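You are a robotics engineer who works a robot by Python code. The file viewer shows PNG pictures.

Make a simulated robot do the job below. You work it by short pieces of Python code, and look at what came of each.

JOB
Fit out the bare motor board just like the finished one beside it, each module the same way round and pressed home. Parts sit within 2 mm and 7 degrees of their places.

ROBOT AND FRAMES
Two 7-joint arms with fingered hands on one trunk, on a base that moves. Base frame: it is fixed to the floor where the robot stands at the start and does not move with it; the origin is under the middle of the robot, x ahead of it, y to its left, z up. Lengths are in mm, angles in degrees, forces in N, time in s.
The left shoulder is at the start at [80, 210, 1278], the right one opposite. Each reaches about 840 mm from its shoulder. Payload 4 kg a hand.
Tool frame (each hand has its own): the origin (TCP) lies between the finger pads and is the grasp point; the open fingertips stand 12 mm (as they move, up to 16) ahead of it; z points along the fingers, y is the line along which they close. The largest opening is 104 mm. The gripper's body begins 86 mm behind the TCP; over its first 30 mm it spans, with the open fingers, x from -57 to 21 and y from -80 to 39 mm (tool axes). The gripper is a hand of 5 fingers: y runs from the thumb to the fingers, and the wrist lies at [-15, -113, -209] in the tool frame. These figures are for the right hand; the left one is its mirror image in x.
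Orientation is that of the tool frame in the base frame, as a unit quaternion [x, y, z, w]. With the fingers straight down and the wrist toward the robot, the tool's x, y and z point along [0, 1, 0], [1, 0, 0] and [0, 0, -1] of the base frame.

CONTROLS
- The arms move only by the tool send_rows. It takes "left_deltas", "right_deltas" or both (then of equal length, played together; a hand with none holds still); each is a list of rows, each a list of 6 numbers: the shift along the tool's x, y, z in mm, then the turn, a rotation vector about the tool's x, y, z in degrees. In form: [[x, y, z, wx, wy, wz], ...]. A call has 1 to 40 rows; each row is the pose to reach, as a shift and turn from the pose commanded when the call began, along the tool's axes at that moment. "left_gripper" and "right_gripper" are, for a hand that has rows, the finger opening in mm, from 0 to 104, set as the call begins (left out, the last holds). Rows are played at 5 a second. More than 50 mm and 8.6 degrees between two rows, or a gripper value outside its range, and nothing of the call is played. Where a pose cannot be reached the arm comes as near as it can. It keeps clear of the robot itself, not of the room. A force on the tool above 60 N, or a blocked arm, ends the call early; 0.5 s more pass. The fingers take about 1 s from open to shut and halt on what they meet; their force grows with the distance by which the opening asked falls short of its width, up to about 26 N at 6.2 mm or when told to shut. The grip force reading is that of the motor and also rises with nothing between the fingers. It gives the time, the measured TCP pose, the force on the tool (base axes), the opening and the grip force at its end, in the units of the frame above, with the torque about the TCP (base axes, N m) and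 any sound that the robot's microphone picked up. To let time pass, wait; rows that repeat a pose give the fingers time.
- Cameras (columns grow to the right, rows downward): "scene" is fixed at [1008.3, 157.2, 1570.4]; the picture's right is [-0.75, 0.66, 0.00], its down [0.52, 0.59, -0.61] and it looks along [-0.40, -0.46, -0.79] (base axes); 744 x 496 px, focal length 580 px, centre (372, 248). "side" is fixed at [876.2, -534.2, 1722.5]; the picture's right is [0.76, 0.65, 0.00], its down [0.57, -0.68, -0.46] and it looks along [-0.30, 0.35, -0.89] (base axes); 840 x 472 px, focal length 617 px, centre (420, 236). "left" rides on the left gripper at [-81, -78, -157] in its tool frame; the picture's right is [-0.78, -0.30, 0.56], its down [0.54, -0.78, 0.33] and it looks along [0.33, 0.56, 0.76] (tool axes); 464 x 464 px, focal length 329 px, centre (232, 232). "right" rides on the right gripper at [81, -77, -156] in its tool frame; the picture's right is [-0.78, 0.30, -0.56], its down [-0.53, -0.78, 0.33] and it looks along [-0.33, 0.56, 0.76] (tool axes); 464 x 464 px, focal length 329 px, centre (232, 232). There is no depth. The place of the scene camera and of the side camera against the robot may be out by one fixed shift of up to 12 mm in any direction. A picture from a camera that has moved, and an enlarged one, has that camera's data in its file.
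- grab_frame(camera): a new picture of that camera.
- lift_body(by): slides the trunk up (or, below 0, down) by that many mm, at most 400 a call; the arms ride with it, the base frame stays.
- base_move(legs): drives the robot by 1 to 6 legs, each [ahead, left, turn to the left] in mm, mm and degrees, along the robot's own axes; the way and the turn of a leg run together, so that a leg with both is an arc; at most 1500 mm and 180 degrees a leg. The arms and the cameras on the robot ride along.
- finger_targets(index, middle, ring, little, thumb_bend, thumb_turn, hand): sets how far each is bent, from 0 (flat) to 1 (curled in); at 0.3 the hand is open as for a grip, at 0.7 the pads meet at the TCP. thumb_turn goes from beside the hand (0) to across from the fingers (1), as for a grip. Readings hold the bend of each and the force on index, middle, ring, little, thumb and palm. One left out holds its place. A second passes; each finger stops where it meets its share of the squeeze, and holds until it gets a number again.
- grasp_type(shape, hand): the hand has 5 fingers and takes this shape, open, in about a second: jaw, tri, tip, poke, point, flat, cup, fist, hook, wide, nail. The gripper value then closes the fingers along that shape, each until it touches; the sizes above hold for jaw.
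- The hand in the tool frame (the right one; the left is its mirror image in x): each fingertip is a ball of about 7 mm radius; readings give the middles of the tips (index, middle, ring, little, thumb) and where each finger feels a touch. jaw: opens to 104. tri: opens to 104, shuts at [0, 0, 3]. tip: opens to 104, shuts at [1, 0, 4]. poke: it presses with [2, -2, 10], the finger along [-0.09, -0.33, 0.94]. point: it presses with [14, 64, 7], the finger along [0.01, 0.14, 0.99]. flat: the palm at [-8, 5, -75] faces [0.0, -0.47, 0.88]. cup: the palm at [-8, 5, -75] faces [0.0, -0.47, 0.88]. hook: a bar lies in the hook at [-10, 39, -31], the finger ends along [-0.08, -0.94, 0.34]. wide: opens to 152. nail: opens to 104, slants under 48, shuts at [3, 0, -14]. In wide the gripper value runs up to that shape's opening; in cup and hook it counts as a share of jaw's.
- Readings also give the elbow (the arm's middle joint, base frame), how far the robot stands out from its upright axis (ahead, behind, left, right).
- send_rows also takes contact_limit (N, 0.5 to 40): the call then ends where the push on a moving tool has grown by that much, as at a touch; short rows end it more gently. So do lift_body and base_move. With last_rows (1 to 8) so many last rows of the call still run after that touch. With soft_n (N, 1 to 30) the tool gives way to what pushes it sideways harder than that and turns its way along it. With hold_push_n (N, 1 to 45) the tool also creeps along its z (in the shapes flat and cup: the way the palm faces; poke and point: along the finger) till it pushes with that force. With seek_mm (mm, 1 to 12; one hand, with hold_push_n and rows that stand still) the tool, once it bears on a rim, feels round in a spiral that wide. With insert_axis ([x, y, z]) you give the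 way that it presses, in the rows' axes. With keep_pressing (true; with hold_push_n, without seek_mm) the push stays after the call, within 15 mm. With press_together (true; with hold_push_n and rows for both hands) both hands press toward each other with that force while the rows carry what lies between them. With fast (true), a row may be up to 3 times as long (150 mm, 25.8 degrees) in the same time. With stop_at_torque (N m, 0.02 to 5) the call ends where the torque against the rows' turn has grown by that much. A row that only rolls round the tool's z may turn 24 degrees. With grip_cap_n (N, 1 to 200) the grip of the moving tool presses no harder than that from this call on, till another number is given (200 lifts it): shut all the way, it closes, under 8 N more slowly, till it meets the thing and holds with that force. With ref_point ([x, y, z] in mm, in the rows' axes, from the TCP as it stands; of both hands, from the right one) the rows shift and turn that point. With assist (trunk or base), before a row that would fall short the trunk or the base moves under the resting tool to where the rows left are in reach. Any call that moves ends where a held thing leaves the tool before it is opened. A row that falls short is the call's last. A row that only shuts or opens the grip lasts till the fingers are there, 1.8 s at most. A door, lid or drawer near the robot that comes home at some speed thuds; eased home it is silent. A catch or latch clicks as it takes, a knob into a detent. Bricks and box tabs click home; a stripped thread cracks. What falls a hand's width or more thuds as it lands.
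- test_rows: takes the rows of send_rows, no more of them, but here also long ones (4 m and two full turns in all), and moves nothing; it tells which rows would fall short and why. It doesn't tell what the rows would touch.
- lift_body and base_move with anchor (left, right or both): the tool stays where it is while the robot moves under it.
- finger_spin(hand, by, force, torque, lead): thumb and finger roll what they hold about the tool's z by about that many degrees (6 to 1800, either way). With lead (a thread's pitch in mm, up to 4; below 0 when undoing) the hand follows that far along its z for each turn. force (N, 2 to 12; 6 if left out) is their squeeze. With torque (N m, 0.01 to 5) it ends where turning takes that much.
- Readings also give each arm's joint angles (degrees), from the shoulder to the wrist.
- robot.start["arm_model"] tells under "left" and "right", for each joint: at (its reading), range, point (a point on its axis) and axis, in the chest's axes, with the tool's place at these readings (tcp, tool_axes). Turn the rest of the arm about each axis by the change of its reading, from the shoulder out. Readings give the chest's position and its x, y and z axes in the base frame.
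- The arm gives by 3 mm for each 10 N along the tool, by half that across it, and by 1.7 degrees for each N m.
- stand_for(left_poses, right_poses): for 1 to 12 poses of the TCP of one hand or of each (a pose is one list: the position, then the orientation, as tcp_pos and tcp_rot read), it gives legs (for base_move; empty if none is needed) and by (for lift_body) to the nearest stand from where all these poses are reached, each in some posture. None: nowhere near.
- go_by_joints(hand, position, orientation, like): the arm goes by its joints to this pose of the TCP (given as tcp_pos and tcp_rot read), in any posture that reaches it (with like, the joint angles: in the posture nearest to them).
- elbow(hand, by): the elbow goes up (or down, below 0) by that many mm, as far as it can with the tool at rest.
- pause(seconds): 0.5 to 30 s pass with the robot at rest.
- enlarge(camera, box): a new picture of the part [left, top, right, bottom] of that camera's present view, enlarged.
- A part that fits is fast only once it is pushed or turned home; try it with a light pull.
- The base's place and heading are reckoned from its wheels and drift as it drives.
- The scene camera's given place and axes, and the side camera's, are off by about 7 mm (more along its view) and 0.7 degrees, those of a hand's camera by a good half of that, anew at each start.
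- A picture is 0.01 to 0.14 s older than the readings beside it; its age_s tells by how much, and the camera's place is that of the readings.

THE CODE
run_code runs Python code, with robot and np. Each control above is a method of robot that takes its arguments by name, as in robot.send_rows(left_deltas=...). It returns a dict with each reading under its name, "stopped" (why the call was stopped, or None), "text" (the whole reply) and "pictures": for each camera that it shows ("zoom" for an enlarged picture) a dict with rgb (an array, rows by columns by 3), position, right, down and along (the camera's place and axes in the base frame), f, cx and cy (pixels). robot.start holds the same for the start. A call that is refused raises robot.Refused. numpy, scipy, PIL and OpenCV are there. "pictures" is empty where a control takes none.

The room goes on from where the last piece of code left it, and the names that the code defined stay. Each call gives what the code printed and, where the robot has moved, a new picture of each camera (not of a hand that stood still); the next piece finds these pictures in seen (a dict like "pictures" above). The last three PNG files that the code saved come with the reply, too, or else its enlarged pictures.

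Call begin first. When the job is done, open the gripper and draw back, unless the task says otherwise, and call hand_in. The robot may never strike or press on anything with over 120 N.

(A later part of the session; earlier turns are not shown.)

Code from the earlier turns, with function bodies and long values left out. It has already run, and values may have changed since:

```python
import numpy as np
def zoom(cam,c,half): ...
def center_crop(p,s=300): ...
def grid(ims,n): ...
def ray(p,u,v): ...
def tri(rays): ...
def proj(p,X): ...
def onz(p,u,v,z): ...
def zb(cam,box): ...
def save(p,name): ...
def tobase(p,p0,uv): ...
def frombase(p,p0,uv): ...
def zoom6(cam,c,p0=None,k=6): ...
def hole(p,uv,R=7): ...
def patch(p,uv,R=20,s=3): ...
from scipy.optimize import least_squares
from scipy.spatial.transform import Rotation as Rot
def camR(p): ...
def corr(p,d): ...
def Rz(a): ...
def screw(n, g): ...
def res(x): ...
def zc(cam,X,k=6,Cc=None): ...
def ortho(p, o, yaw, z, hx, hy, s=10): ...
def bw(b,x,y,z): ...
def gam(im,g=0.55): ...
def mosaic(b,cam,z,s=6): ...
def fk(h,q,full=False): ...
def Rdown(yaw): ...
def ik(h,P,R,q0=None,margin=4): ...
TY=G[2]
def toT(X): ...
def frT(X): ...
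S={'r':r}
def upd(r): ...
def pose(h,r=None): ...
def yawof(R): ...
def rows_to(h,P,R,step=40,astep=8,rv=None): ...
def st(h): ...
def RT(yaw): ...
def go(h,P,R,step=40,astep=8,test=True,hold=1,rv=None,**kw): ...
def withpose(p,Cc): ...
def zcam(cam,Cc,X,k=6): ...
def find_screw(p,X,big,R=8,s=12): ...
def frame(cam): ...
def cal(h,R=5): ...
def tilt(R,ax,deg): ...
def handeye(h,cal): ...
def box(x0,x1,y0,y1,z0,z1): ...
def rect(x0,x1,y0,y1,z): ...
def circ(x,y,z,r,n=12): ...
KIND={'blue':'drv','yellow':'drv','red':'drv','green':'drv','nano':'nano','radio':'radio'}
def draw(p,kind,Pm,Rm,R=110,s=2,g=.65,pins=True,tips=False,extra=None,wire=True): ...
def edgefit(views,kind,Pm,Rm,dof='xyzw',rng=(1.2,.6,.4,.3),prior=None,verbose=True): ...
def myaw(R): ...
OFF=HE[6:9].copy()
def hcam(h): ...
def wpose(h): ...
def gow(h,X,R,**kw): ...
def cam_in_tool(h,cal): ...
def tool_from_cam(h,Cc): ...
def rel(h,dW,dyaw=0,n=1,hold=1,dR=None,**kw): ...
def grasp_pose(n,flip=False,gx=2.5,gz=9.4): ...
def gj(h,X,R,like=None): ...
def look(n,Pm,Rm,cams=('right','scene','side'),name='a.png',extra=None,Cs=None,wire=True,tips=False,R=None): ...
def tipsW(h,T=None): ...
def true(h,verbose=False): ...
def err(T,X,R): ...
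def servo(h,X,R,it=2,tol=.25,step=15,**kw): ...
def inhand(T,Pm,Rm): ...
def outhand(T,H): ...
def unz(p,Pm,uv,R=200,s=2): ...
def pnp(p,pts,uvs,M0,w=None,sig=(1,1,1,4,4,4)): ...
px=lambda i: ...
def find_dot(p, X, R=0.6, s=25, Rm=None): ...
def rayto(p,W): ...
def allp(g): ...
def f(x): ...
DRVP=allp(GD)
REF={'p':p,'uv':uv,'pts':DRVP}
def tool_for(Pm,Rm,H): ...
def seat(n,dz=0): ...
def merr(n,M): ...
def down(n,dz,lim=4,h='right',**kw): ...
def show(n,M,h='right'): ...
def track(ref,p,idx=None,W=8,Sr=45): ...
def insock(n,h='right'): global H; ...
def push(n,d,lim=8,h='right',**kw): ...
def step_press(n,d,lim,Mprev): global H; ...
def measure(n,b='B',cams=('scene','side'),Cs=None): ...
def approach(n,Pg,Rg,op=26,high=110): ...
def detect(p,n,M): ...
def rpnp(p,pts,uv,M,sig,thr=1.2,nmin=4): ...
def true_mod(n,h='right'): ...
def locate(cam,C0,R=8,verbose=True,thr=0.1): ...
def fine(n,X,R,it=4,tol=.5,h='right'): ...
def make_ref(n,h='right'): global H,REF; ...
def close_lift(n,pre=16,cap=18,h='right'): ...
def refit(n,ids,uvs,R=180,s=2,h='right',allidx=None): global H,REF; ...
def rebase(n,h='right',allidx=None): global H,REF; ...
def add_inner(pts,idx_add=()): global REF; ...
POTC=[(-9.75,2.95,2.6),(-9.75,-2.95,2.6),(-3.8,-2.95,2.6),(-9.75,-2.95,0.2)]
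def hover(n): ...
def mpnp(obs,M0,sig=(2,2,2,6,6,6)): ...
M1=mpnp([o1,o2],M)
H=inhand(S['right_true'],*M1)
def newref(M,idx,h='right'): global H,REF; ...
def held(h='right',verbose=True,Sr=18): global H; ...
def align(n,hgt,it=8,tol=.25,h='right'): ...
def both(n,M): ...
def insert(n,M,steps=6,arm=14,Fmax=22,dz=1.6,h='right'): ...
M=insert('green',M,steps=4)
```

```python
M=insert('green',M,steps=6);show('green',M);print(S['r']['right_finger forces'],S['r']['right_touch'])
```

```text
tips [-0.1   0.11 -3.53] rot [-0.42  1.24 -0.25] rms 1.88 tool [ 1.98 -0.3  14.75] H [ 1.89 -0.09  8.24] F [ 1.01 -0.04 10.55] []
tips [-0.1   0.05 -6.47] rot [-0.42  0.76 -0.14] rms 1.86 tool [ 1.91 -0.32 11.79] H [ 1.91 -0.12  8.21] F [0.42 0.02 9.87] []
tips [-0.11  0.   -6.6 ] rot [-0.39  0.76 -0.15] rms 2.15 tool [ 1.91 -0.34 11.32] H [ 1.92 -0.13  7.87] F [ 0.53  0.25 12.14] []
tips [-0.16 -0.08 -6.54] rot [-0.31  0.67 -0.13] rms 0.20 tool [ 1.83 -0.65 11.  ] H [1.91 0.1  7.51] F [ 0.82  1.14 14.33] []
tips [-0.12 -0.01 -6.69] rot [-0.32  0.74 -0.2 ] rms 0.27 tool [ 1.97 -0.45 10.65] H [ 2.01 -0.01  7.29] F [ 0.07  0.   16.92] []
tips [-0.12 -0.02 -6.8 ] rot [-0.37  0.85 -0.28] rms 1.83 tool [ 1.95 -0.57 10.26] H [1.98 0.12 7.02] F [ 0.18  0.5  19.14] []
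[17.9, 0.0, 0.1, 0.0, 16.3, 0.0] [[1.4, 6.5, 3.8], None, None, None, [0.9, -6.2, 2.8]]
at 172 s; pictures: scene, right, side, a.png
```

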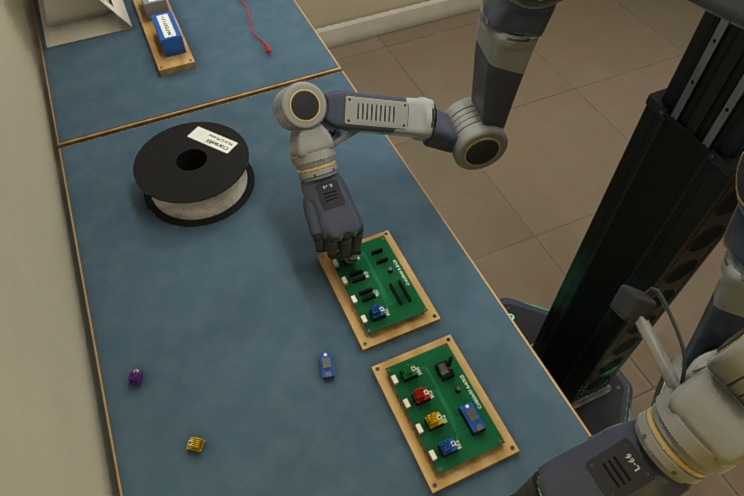

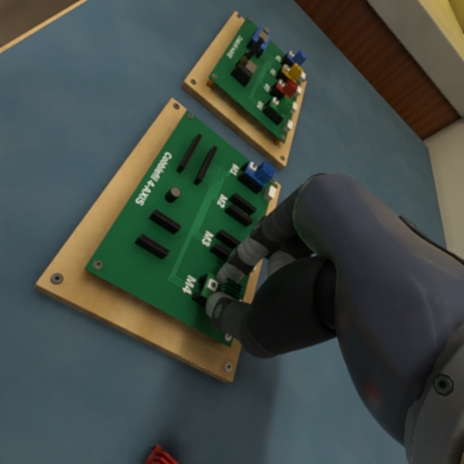

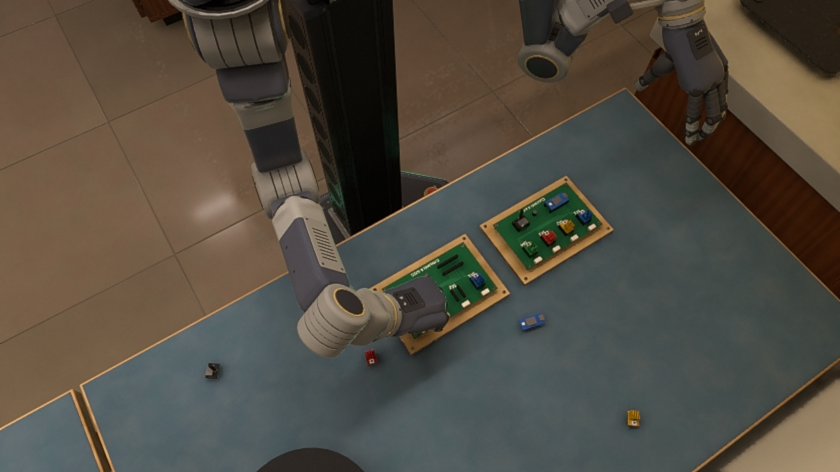

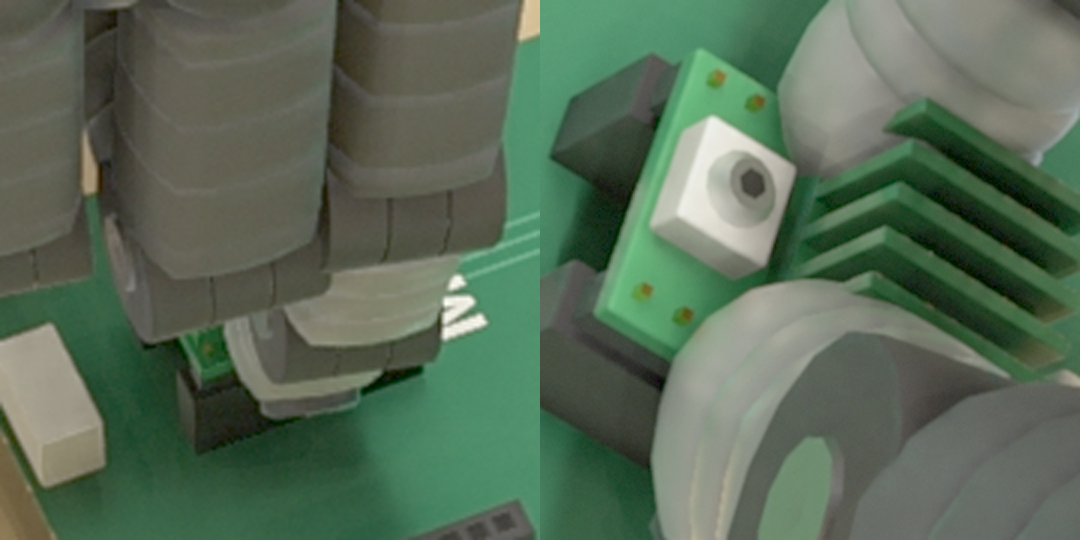

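```python
def release(h='right',op=22):
    for i in range(6):
        F=S['r'].get(h+'_mean force',S['r'][h+'_force'])[2]
        if F<3.5: break
        dz=min(4,(F-2)*.42);rel(h,[0,0,dz],n=3,hold=3);print('F',S['r'][h+'_mean force'])
    r=rel(h,[0,0,0],hold=5,**{h+'_gripper':op});print('open',r[h+'_width'],r[h+'_mean force'],r[h+'_finger forces'])
    rel(h,[0,0,20],n=5,contact_limit=4);rel(h,[0,0,60],n=2)
release()
gow('right',frT([740,-220,950]),RT(40))
M,qs=measure('green');Mf,qf=measure('green','F');measure('blue')
save(grid([draw(q,'drv',*M,R=75,s=3,wire=False,g=.5) for q in qs]+[draw(q,'drv',*Mf,R=75,s=3,wire=False,g=.5) for q in qf],2),'a.png')
```

```text
F [1.6, 1.3, 12.8]
F [1.48, 0.16, 5.71]
F [1.79, 0.27, 1.48]
open 22.9 [0.67, 0.12, 0.71] [0.0, 0.1, 0.0, 0.0, 0.0, 0.0]
B green: edges d [ 0.04 -0.09 -0.41] rot [-0.51  1.56 -0.13] pot [-0.08 -0.05 -0.36] (0.02)
F green: edges d [ 0.21  0.03 -0.09] rot [0.52 1.33 0.28] pot [ 0.02 -0.05 -0.04] (0.01)
B blue: edges d [ 0.01  0.13 -0.51] rot [-1.19  2.82 -1.04] pot [-0.09  0.32 -0.28] (0.00)
at 182 s; pictures: scene, right, side, a.png
```

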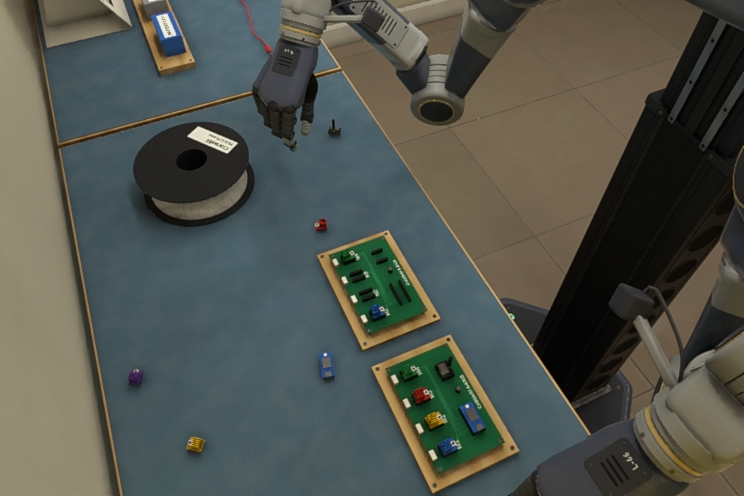

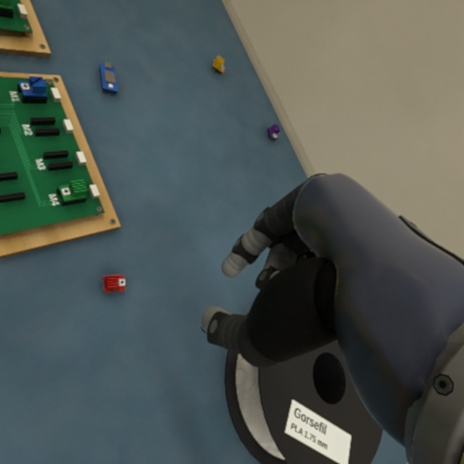

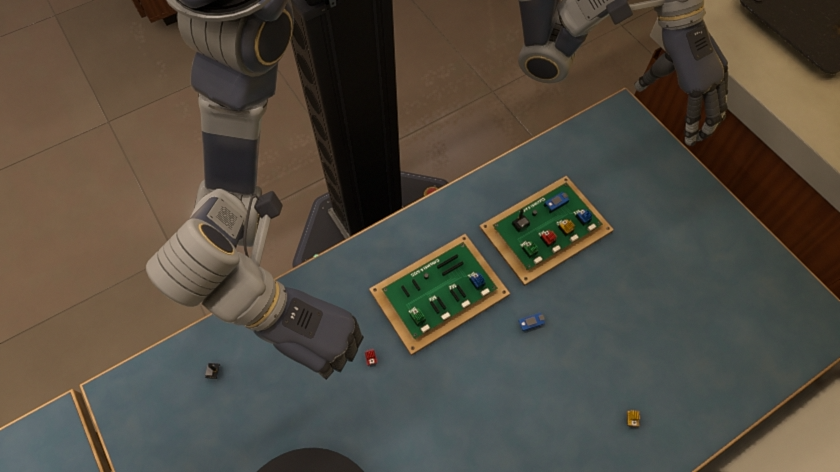

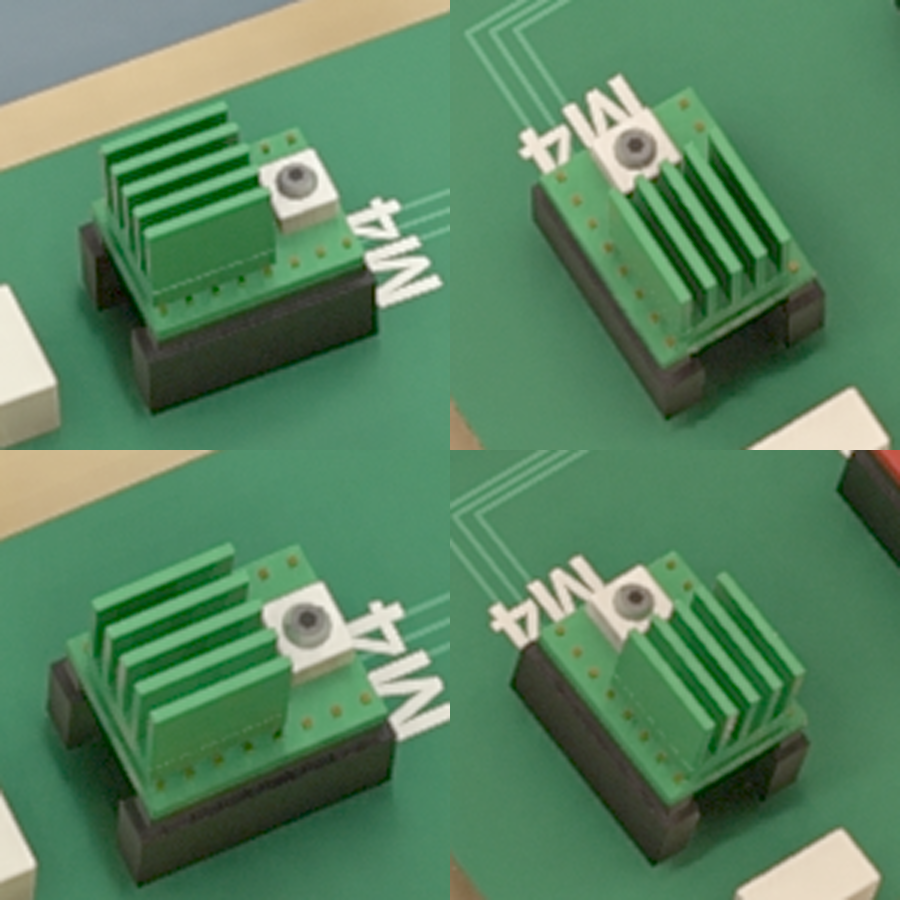

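```python
Pg,Rg=grasp_pose('red',gx=1.8)
print(yawof(Rg)-TY)
def test_path(h,poses):
    p0,R0=pose(h);rows=[]
    for X,yaw_rel in poses: rows.append(list(map(float,np.r_[R0.T@(np.asarray(X)-OFF-p0),R0.T@np.array([0,0,yaw_rel])])))
    t=robot.test_rows(**{h+'_deltas':rows});print(t['text'][:420]);return t
y0=yawof(pose('right')[1])-TY
t=test_path('right',[(Pg+[0,0,90],-y0-20),(Pg+[0,0,80],-107.5-y0),(Pg,-107.5-y0),(Pg+[0,0,80],-107.5-y0),(Pg+[0,0,80],-y0),(bw('B',24,-19,880),90-y0),(bw('B',24,-19,815),90-y0)])
```

```text
-107.4508581825682
right hand would fall short: row 6, 7 (row 6: joint 1 at its end (1 is at the shoulder); short by 28.0 mm and 18.0 degrees; another posture of the arm reaches the last pose; with assist the robot looks for a place from which the rows are in reach)
right fingertips at the last pose, as now bent (base frame): [[683.0, -238.0, 811.0], [684.0, -262.0, 863.0], [700.0, -270.0, 870.0], [710.0, -275.0, 877.0], [672.0, -274.0
at 182 s; pictures: scene, side
```

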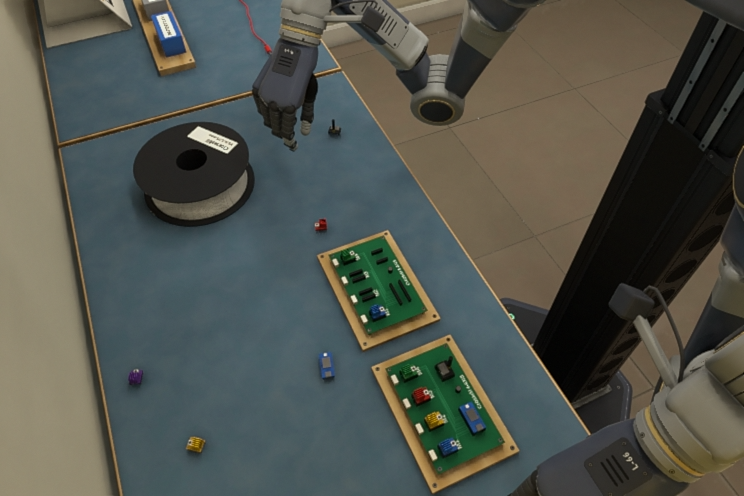

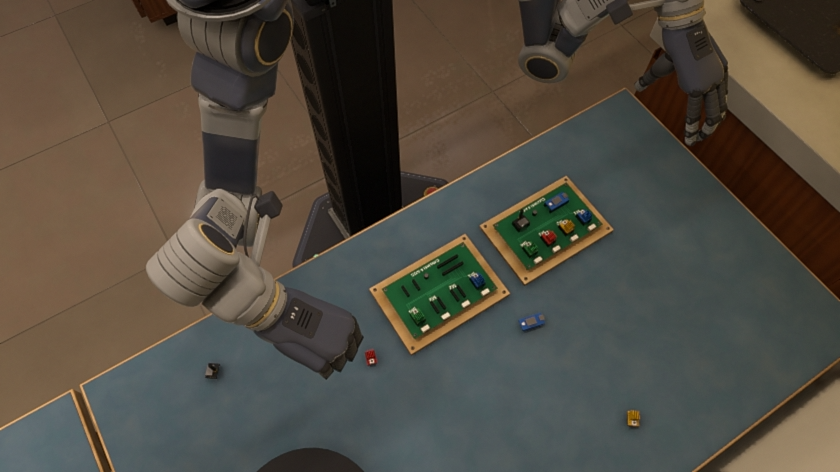

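```python
gow('right',Pg+[0,0,90],RT(-20),right_gripper=26);st('right')
gow('right',Pg+[0,0,70],RT(-65));st('right')
V=approach('red',Pg,Rg,high=60)
```

```text
right T [ 732.14 -174.65  887.6 ] yaw -20.5 z [   0.27   -0.29 -100.  ] F [-1.7, 0.4, -0.7] w 25.6 0.0 q [50.4, -6.3, -45.0, 128.9, -12.7, -87.8, 9.8] elb [ 386.65 -108.98  909.3 ] chest z 1208.9
right T [ 731.53 -173.37  867.9 ] yaw -64.8 z [   0.03   -0.63 -100.  ] F [0.1, 0.4, 0.1] w 25.6 0.0 q [43.0, 7.7, -61.4, 116.5, -32.8, -111.7, 68.6] elb [ 439.59 -175.33  910.8 ] chest z 1209.2
right T [ 730.44 -174.23  828.1 ] yaw -107.6 z [  -0.4   -0.4 -100. ] F [0.2, -0.2, 0.1] w 25.6 0.0 q [-61.3, 25.8, 62.8, 95.4, -62.9, -110.1, 88.8] elb [472.33 -23.62 933.3 ] chest z 1208.9
  err T [ 0.37  0.53 -9.31] [ 0.18 -0.25  0.  ] screws 4
  err T [-0.46 -0.46  0.15] [-0.04  0.32  0.02] screws 4
at 190 s; pictures: scene, right, side, a.png
```

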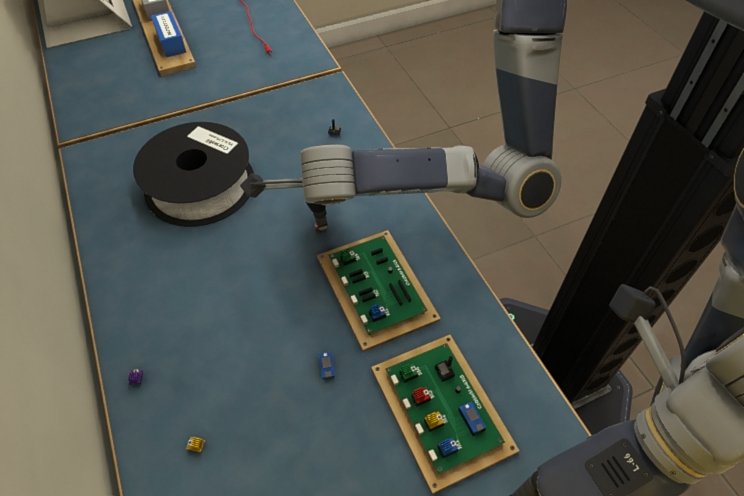

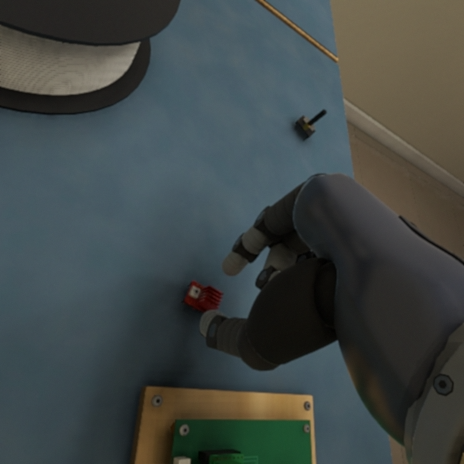

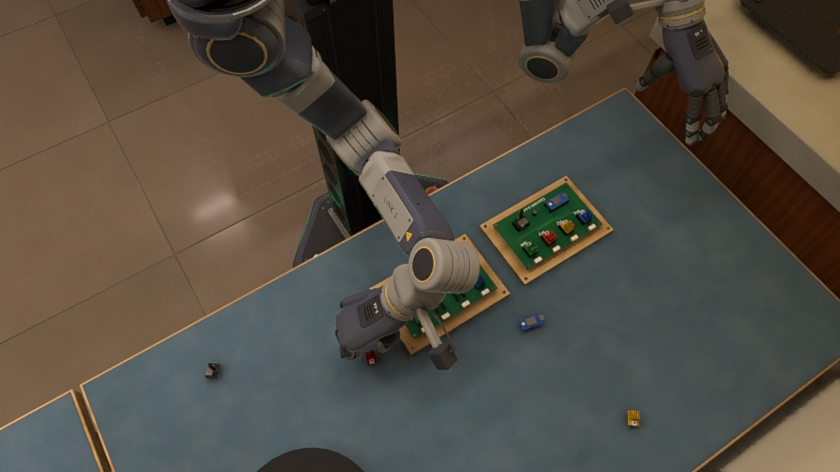

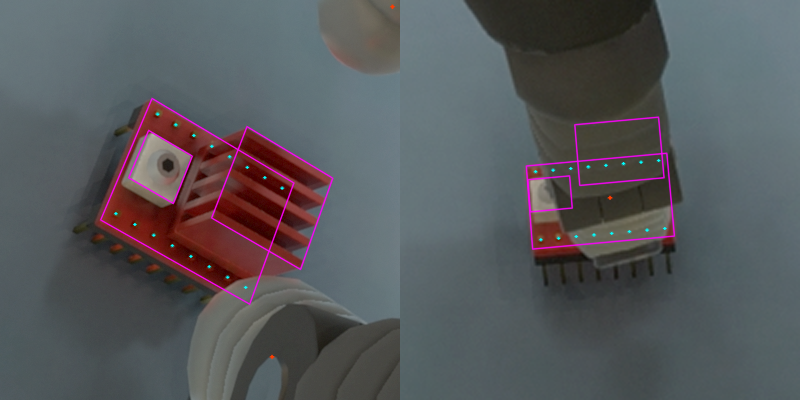

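```python
T=fine('red',Pg,Rg)
make_ref('red');S['Hz']=H[0][2]
M=close_lift('red',cap=13)
```

```text
by module: shift [-0.68 -0.39 -1.44] [ 0.28 -0.22  0.15] 6 0.48
  err [ -1.14  -0.85 -21.28] [-0.04  0.32  0.02] 4
  by module: shift [-0.52 -0.29 -0.79] [0.36 0.03 0.36] 6 0.60
  err [ 0.58 -0.56  0.72] [-0.01  0.34  0.01] 4
  by module: shift [-0.37 -0.21 -0.67] [ 0.08  0.15 -0.06] 4 0.33
  err [-0.04  0.21  0.65] [-0.04  0.34 -0.  ] 4
  by module: shift [-0.57 -0.34 -0.84] [ 0.32 -0.25  0.32] 4 0.30
  err [-0.02  0.18  0.59] [-0.03  0.33  0.01] 4
  by module: shift [-0.81 -0.48 -1.35] [0.18 0.01 0.19] 5 0.57
  err [-0.28  0.02  0.04] [-0.02  0.34  0.01] 4
H [2.08 0.09 9.37]
[6.0, 0.0, 0.0, 0.1, 5.7, 0.0] [[0.9, 5.1, 6.1], None, None, None, [0.0, -6.8, 4.5]]
[11.5, 0.1, 0.1, 0.0, 11.1, 0.0] [[1.1, 4.7, 4.8], None, None, None, [-0.4, -6.5, 2.4]]
[11.3, 0.1, 0.0, 0.1, 11.0, 0.0] [[0.6, 5.2, 3.7], None, None, None, [1.0, -7.5, 2.8]]
  in-hand change [0.82 0.67 0.  ] [ 2.37 -1.62  1.96] n 6 rms 0.26
  in-hand change [0.03 0.03 0.  ] [ 0.02 -0.25 -0.18] n 5 rms 0.36
H [ 2.68 -0.84  9.37] [ 2.72  0.76 -1.79]
at 202 s; pictures: scene, right, side, a.png
```

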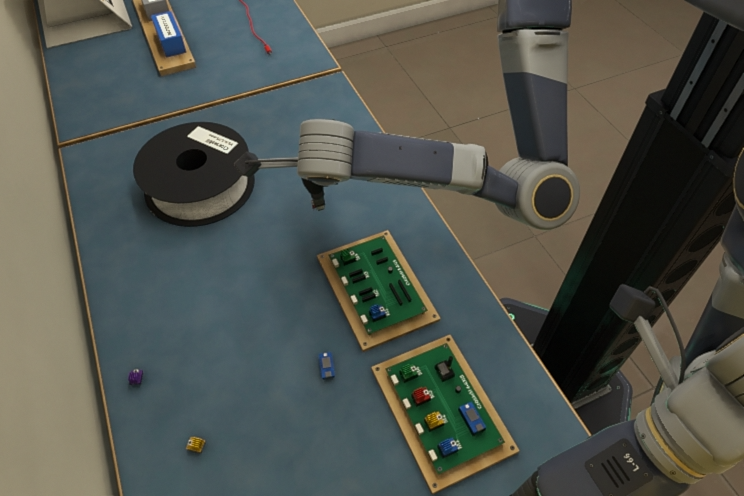

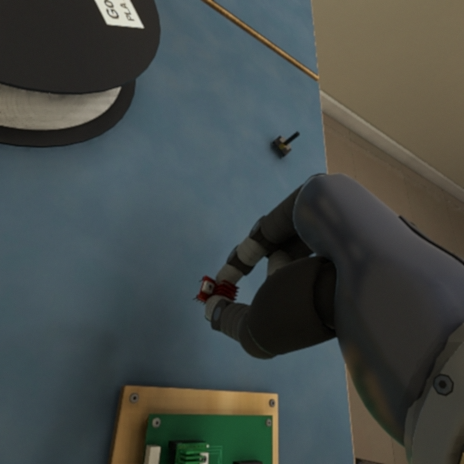

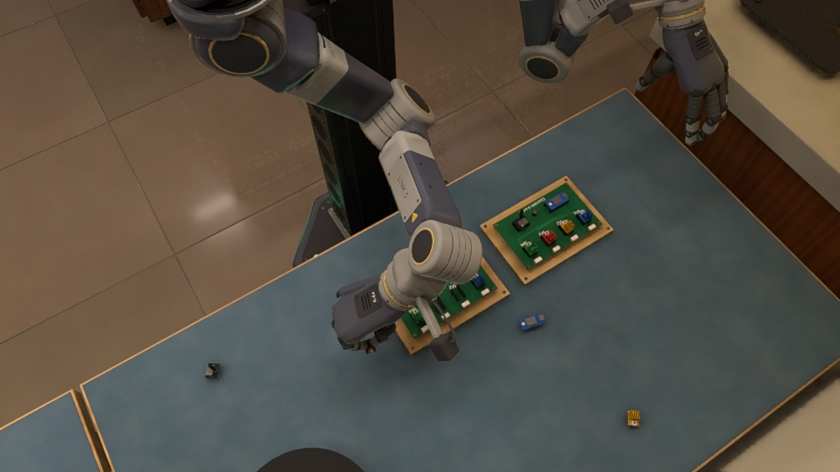

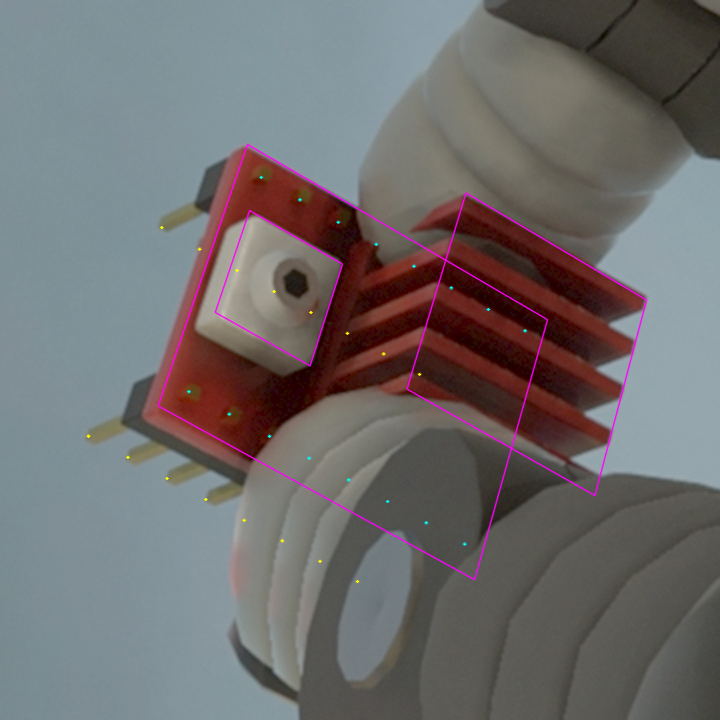

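```python
gow('right',frT([760,-150,900]),RT(-60));st('right')
gow('right',frT([770,-120,910]),RT(0));st('right')
X,R=tool_for(*seat('red',70),H)
t=robot.test_rows(right_deltas=rows_to('right',X-OFF,R));print(t['text'][:300])
```

```text
right T [ 759.6 -153.2  903. ] yaw -59.8 z [   0.08   -0.18 -100.  ] F [-0.1, 0.8, -0.3] w 9.6 12.2 q [-76.0, 31.5, 74.2, 114.8, -60.6, -91.0, 38.5] elb [442.91  13.3  947.6 ] chest z 1209.3
right T [ 767.36 -118.63  911.4 ] yaw -0.1 z [  -0.36    0.52 -100.  ] F [-0.1, 0.4, 0.7] w 9.6 13.5 q [-68.1, 19.9, 75.6, 124.7, -11.3, -92.3, -17.0] elb [443.2 -39.4 925.3] chest z 1207.7
every row is in reach
right fingertips at the last pose, as now bent (base frame): [[681.0, -247.0, 887.0], [684.0, -263.0, 948.0], [699.0, -271.0, 956.0], [710.0, -276.0, 960.0], [674.0, -267.0, 887.0]]
at 205 s; pictures: scene, right, side
```

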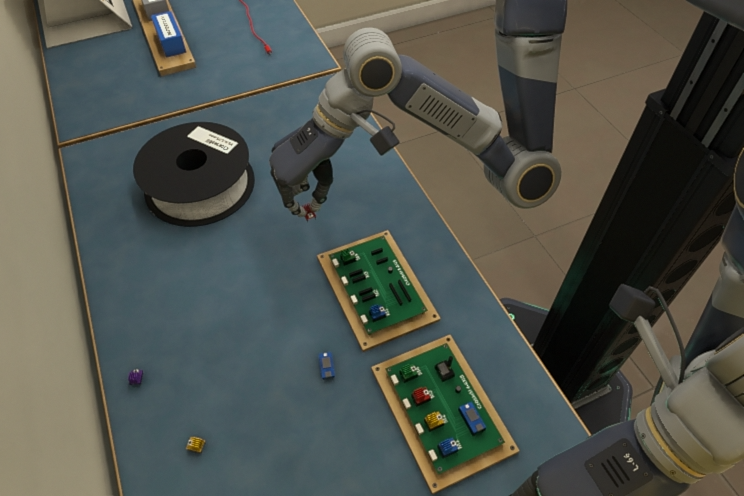

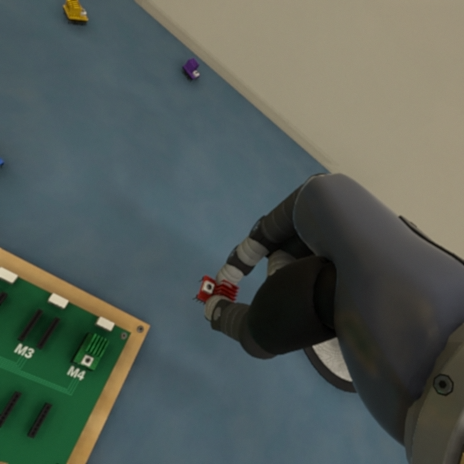

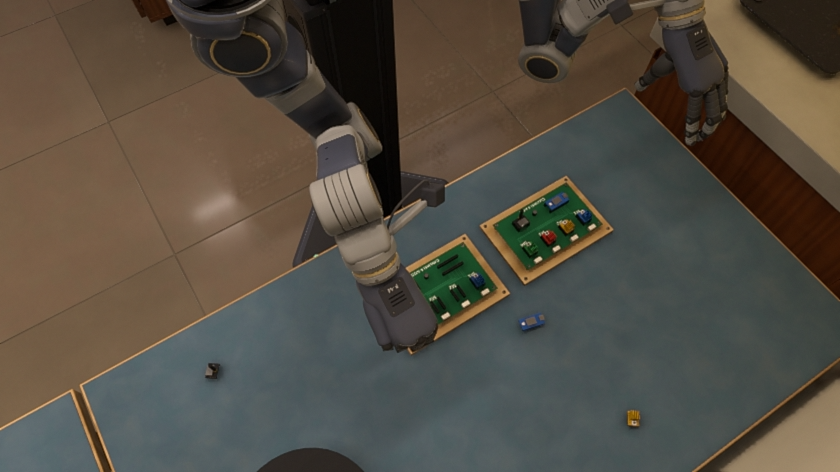

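```python
gow('right',X,R);st('right')
M=held()
X,R=tool_for(*seat('red',14),H);servo('right',X,R,it=1);st('right')
M=held();print(merr('red',M))
q=zc('scene',M[0]);S['q']=q
save(draw(q,'drv',*M,R=70,s=6,wire=False,g=.5),'a.png')
save(draw(S['p'],'drv',*M,R=160,s=3,wire=False,g=.5),'b.png')
```

```text
right T [724.74 -42.36 889.4 ] yaw 88.1 z [  1.     4.57 -99.89] F [-0.3, 1.2, -0.2] w 9.6 13.2 q [7.2, 16.2, -2.5, 106.6, 45.9, -115.6, -69.6] elb [ 492.7  -147.78  913.5 ] chest z 1207.6
  track lost [0.75 0.82 0.   0.55 0.58 0.   0.97 0.65 0.68 0.  ]
  err T [ -0.83  -0.16 -54.38] [ 0.06 -0.18  0.06] screws 12
  err T [0.32 0.56 1.57] [0.22 0.18 0.07] screws 14
right T [723.34 -42.58 834.6 ] yaw 88.2 z [  1.84   4.29 -99.89] F [-0.3, 0.5, -1.1] w 9.6 12.9 q [7.8, 9.9, -3.0, 101.8, 42.4, -107.4, -78.3] elb [ 459.17 -144.72  908.5 ] chest z 1207.6
  in-hand change [0.48 0.54 0.06] [-0.12 -1.74  1.57] n 5 rms 0.91
  poor fit, not kept
(array([-0.26, -0.63,  6.48]), array([-0.22, -0.18, -0.07]))
at 210 s; pictures: scene, right, side, a.png, b.png
```

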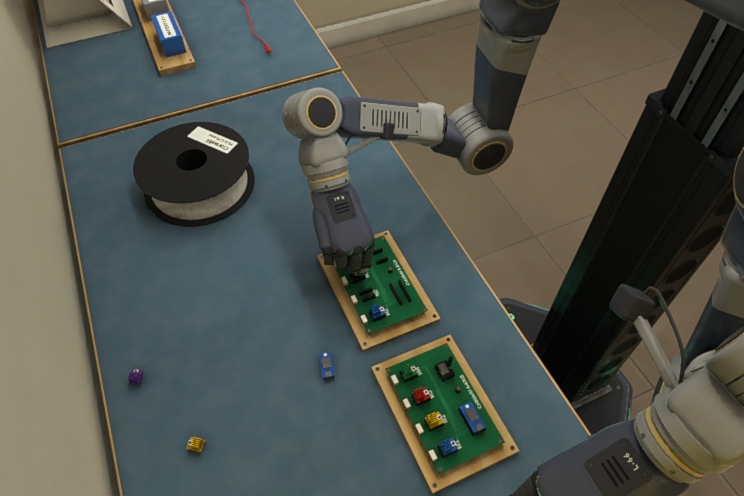

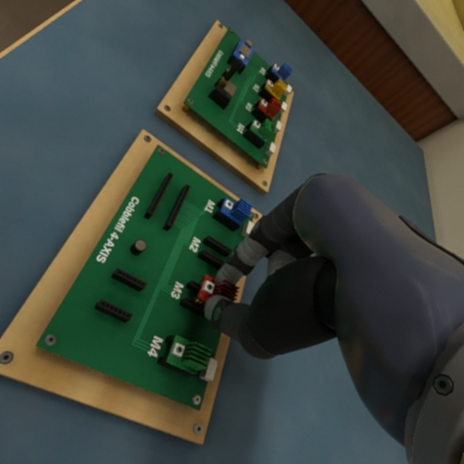

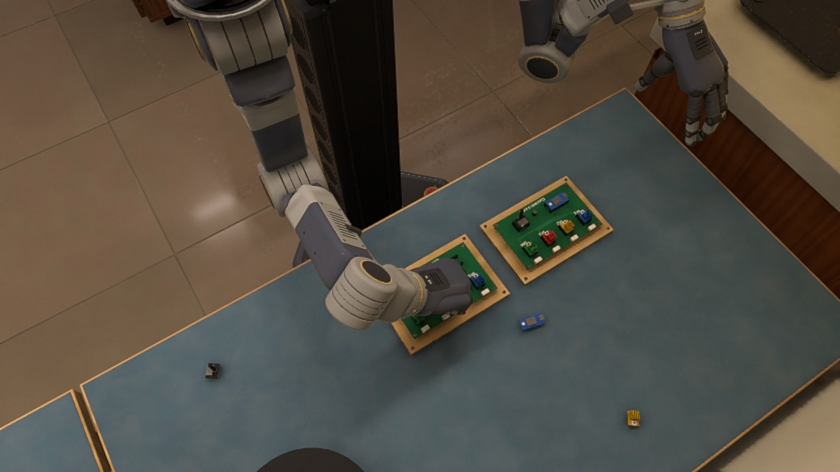

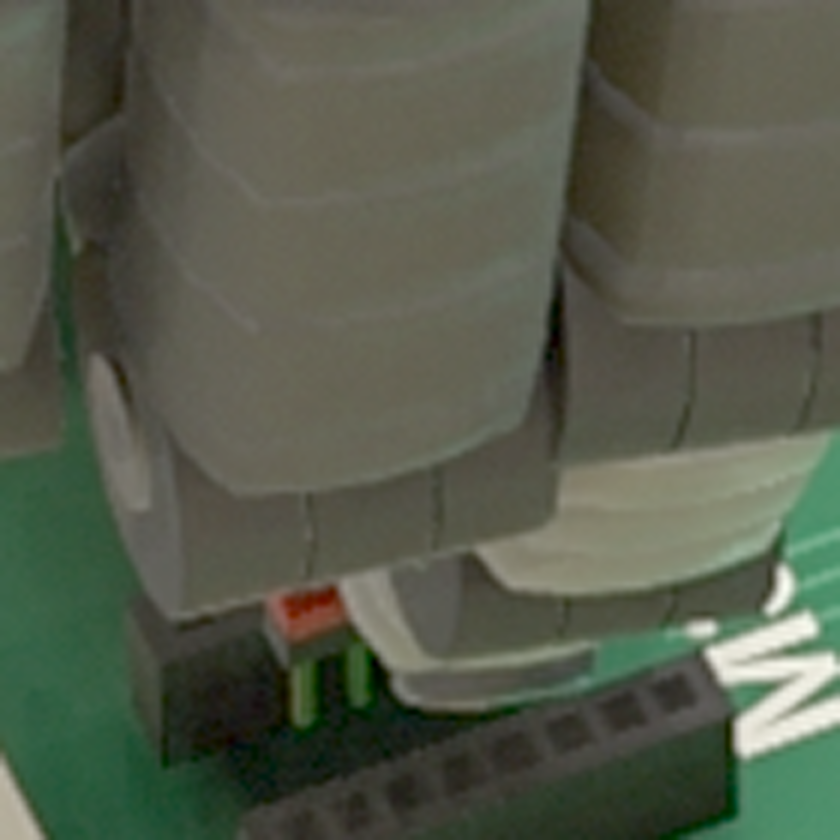

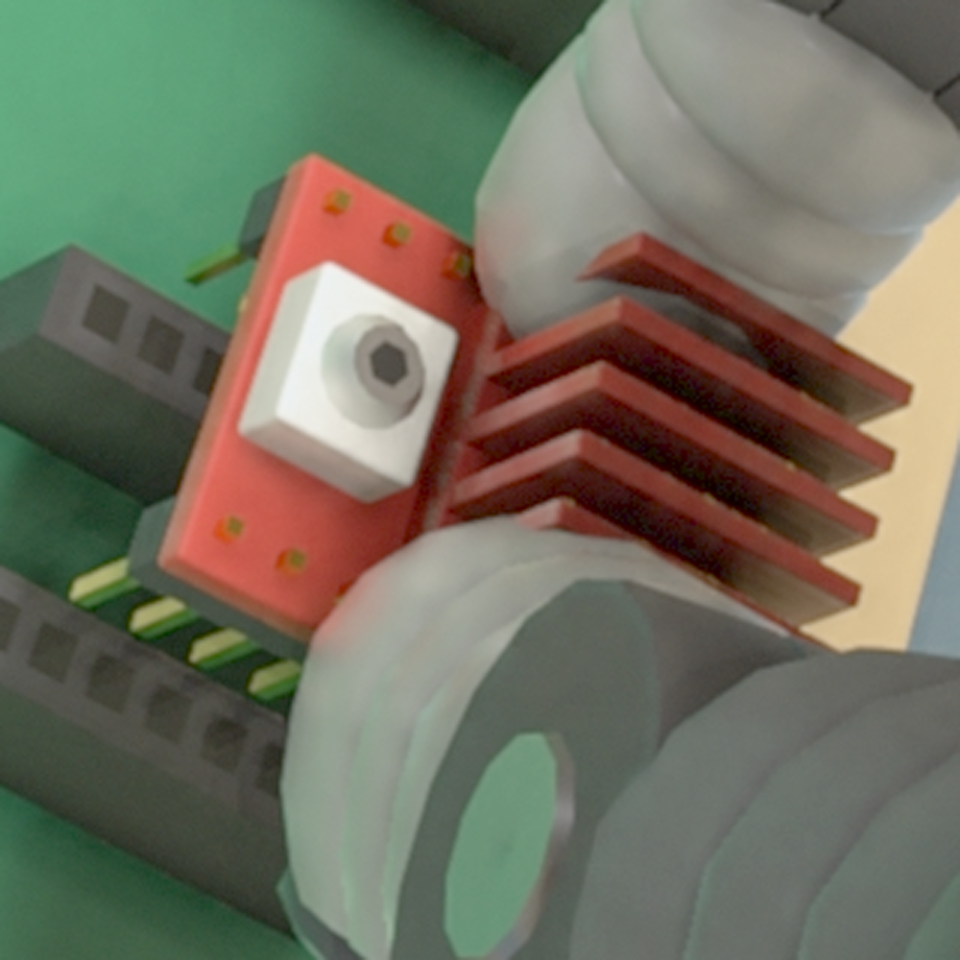

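```python
p=S['p']
ids=[0,1,2,3,4,6,7,8,9,10,11,13,14,15,16,17,18,19,20]
uvr=[(337,202),(397,235),(457,266),(229,528),(291,560),(388,364),(193,277),(78,596),(139,628),(198,658),(258,689),(638,245),(618,309),(598,375),(578,443),(910,397),(892,461),(875,528),(858,596)]
o1=(p,DRVP[ids],unz(p,M[0],uvr,160,3))
o2=(q,[(px(7),6.35,-9.9),(px(6),6.35,-9.9)],unz(q,M[0],[(304,724),(359,704)],70,6))
Ma=mpnp([o1],M);print(merr('red',Ma))
M1=mpnp([o1,o2],M);print(merr('red',M1))
REF['pts']=np.vstack([DRVP,POTC]);INNER=[0,1,3,4,6,14,15,16,21,22,23,24]
newref(M1,INNER);print(H[0])
M=align('red',2.6,it=1);M=align('red',1.3);both('red',M)
```

```text
mpnp [-0.36 -0.38  1.07] [ 0.79 -0.92  0.46] res [[-0.29 -0.57 -1.03 -0.7  -0.76  0.58 -0.84  0.72  0.44  0.66  0.36  0.03  0.16  0.2   0.13  0.17  0.42  0.26  0.01]
 [ 0.32  0.38  1.    0.3   0.61 -0.06  0.26 -0.6  -0.79 -0.42 -0.46 -0.87 -0.39 -0.25 -0.45  0.27  0.68  0.39  0.1 ]]
(array([-0.45, -0.88,  7.55]), array([ 0.57, -1.1 ,  0.39]))
mpnp [-0.17 -0.17  0.67] [ 0.77 -0.73  0.59] res [[-0.3  -0.65 -1.17 -0.37 -0.5   0.74 -1.01  0.88  0.53  0.68  0.32  0.01  0.21  0.31  0.32 -0.22  0.09 -0.01 -0.19 -0.54 -0.76]
 [ 0.47  0.47  1.05  0.33  0.57  0.05  0.24 -0.73 -0.98 -0.66 -0.76 -0.68 -0.23 -0.12 -0.36  0.19  0.55  0.24 -0.09 -0.39 -0.35]]
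(array([-0.3 , -0.66,  7.14]), array([ 0.54, -0.92,  0.52]))
[ 2.83 -0.98  8.7 ]
  tips [-0.3  -0.67  7.14] rot [ 0.5  -0.89  0.55] | H [ 2.83 -0.98  8.69] [ 1.98  0.07 -2.42]
  tips [0.49 0.4  3.84] rot [ 0.25 -0.18  0.14] | H [ 2.83 -0.97  8.69] [ 1.94  0.08 -2.51]
  tips [0.5  0.41 3.84] rot [ 0.27 -0.22  0.13] | H [ 2.82 -0.96  8.69] [ 1.92  0.04 -2.51]
  tips [-0.04  0.23  1.36] rot [ 0.32 -0.31 -0.41] | H [ 2.91 -0.96  8.69] [ 1.87 -0.06 -1.97]
at 212 s; pictures: scene, right, side, a.png
```

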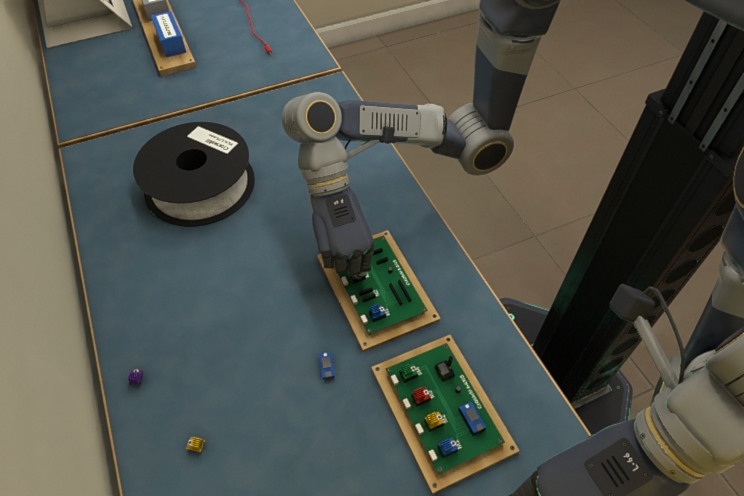

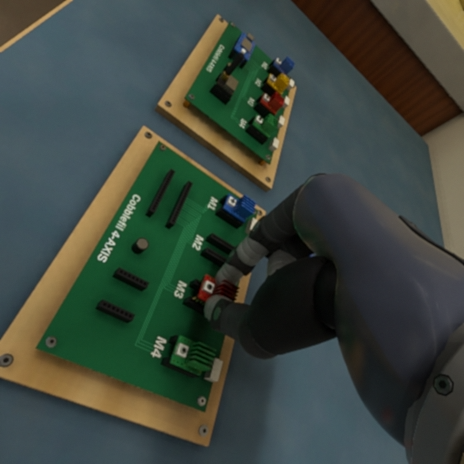

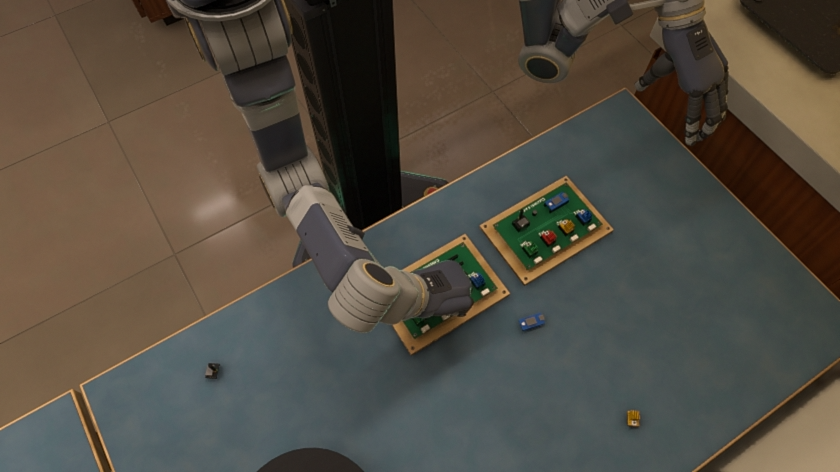

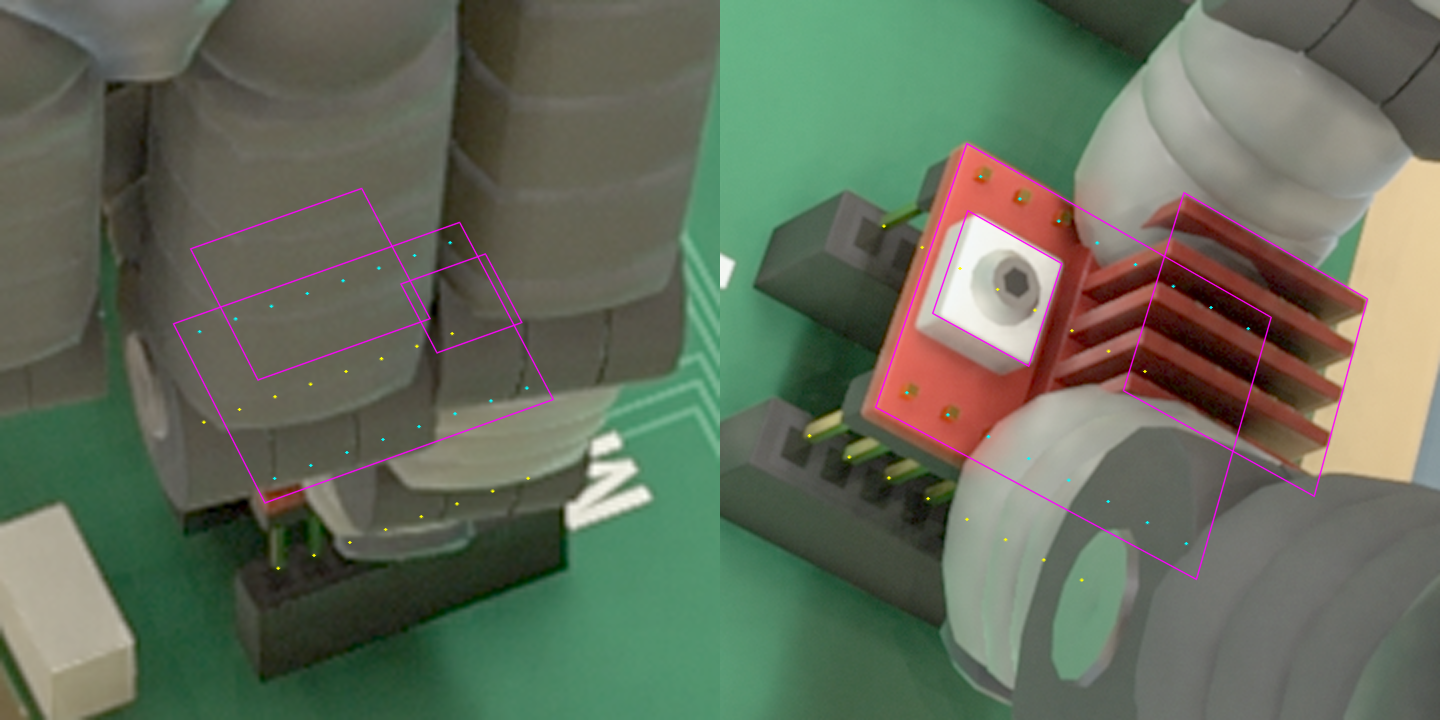

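```python
M=down('red',2.8)
d,w=merr('red',M)
if np.linalg.norm(d[:2])<.6 and abs(w).max()<3.5:
    M=insock('red');M=insert('red',M,steps=3)
show('red',M)
```

```text
in-hand change [-0.62  0.45 -0.01] [ 1.22  1.86 -4.19] n 11 rms 0.30
tips [-0.94  0.25 -0.8 ] rot [ 1.55  1.55 -4.61] F [-0.25  0.5   1.37] [12.6, 0.0, 0.1, 0.1, 11.4, 0.0] []
at 214 s; pictures: scene, side, a.png
```

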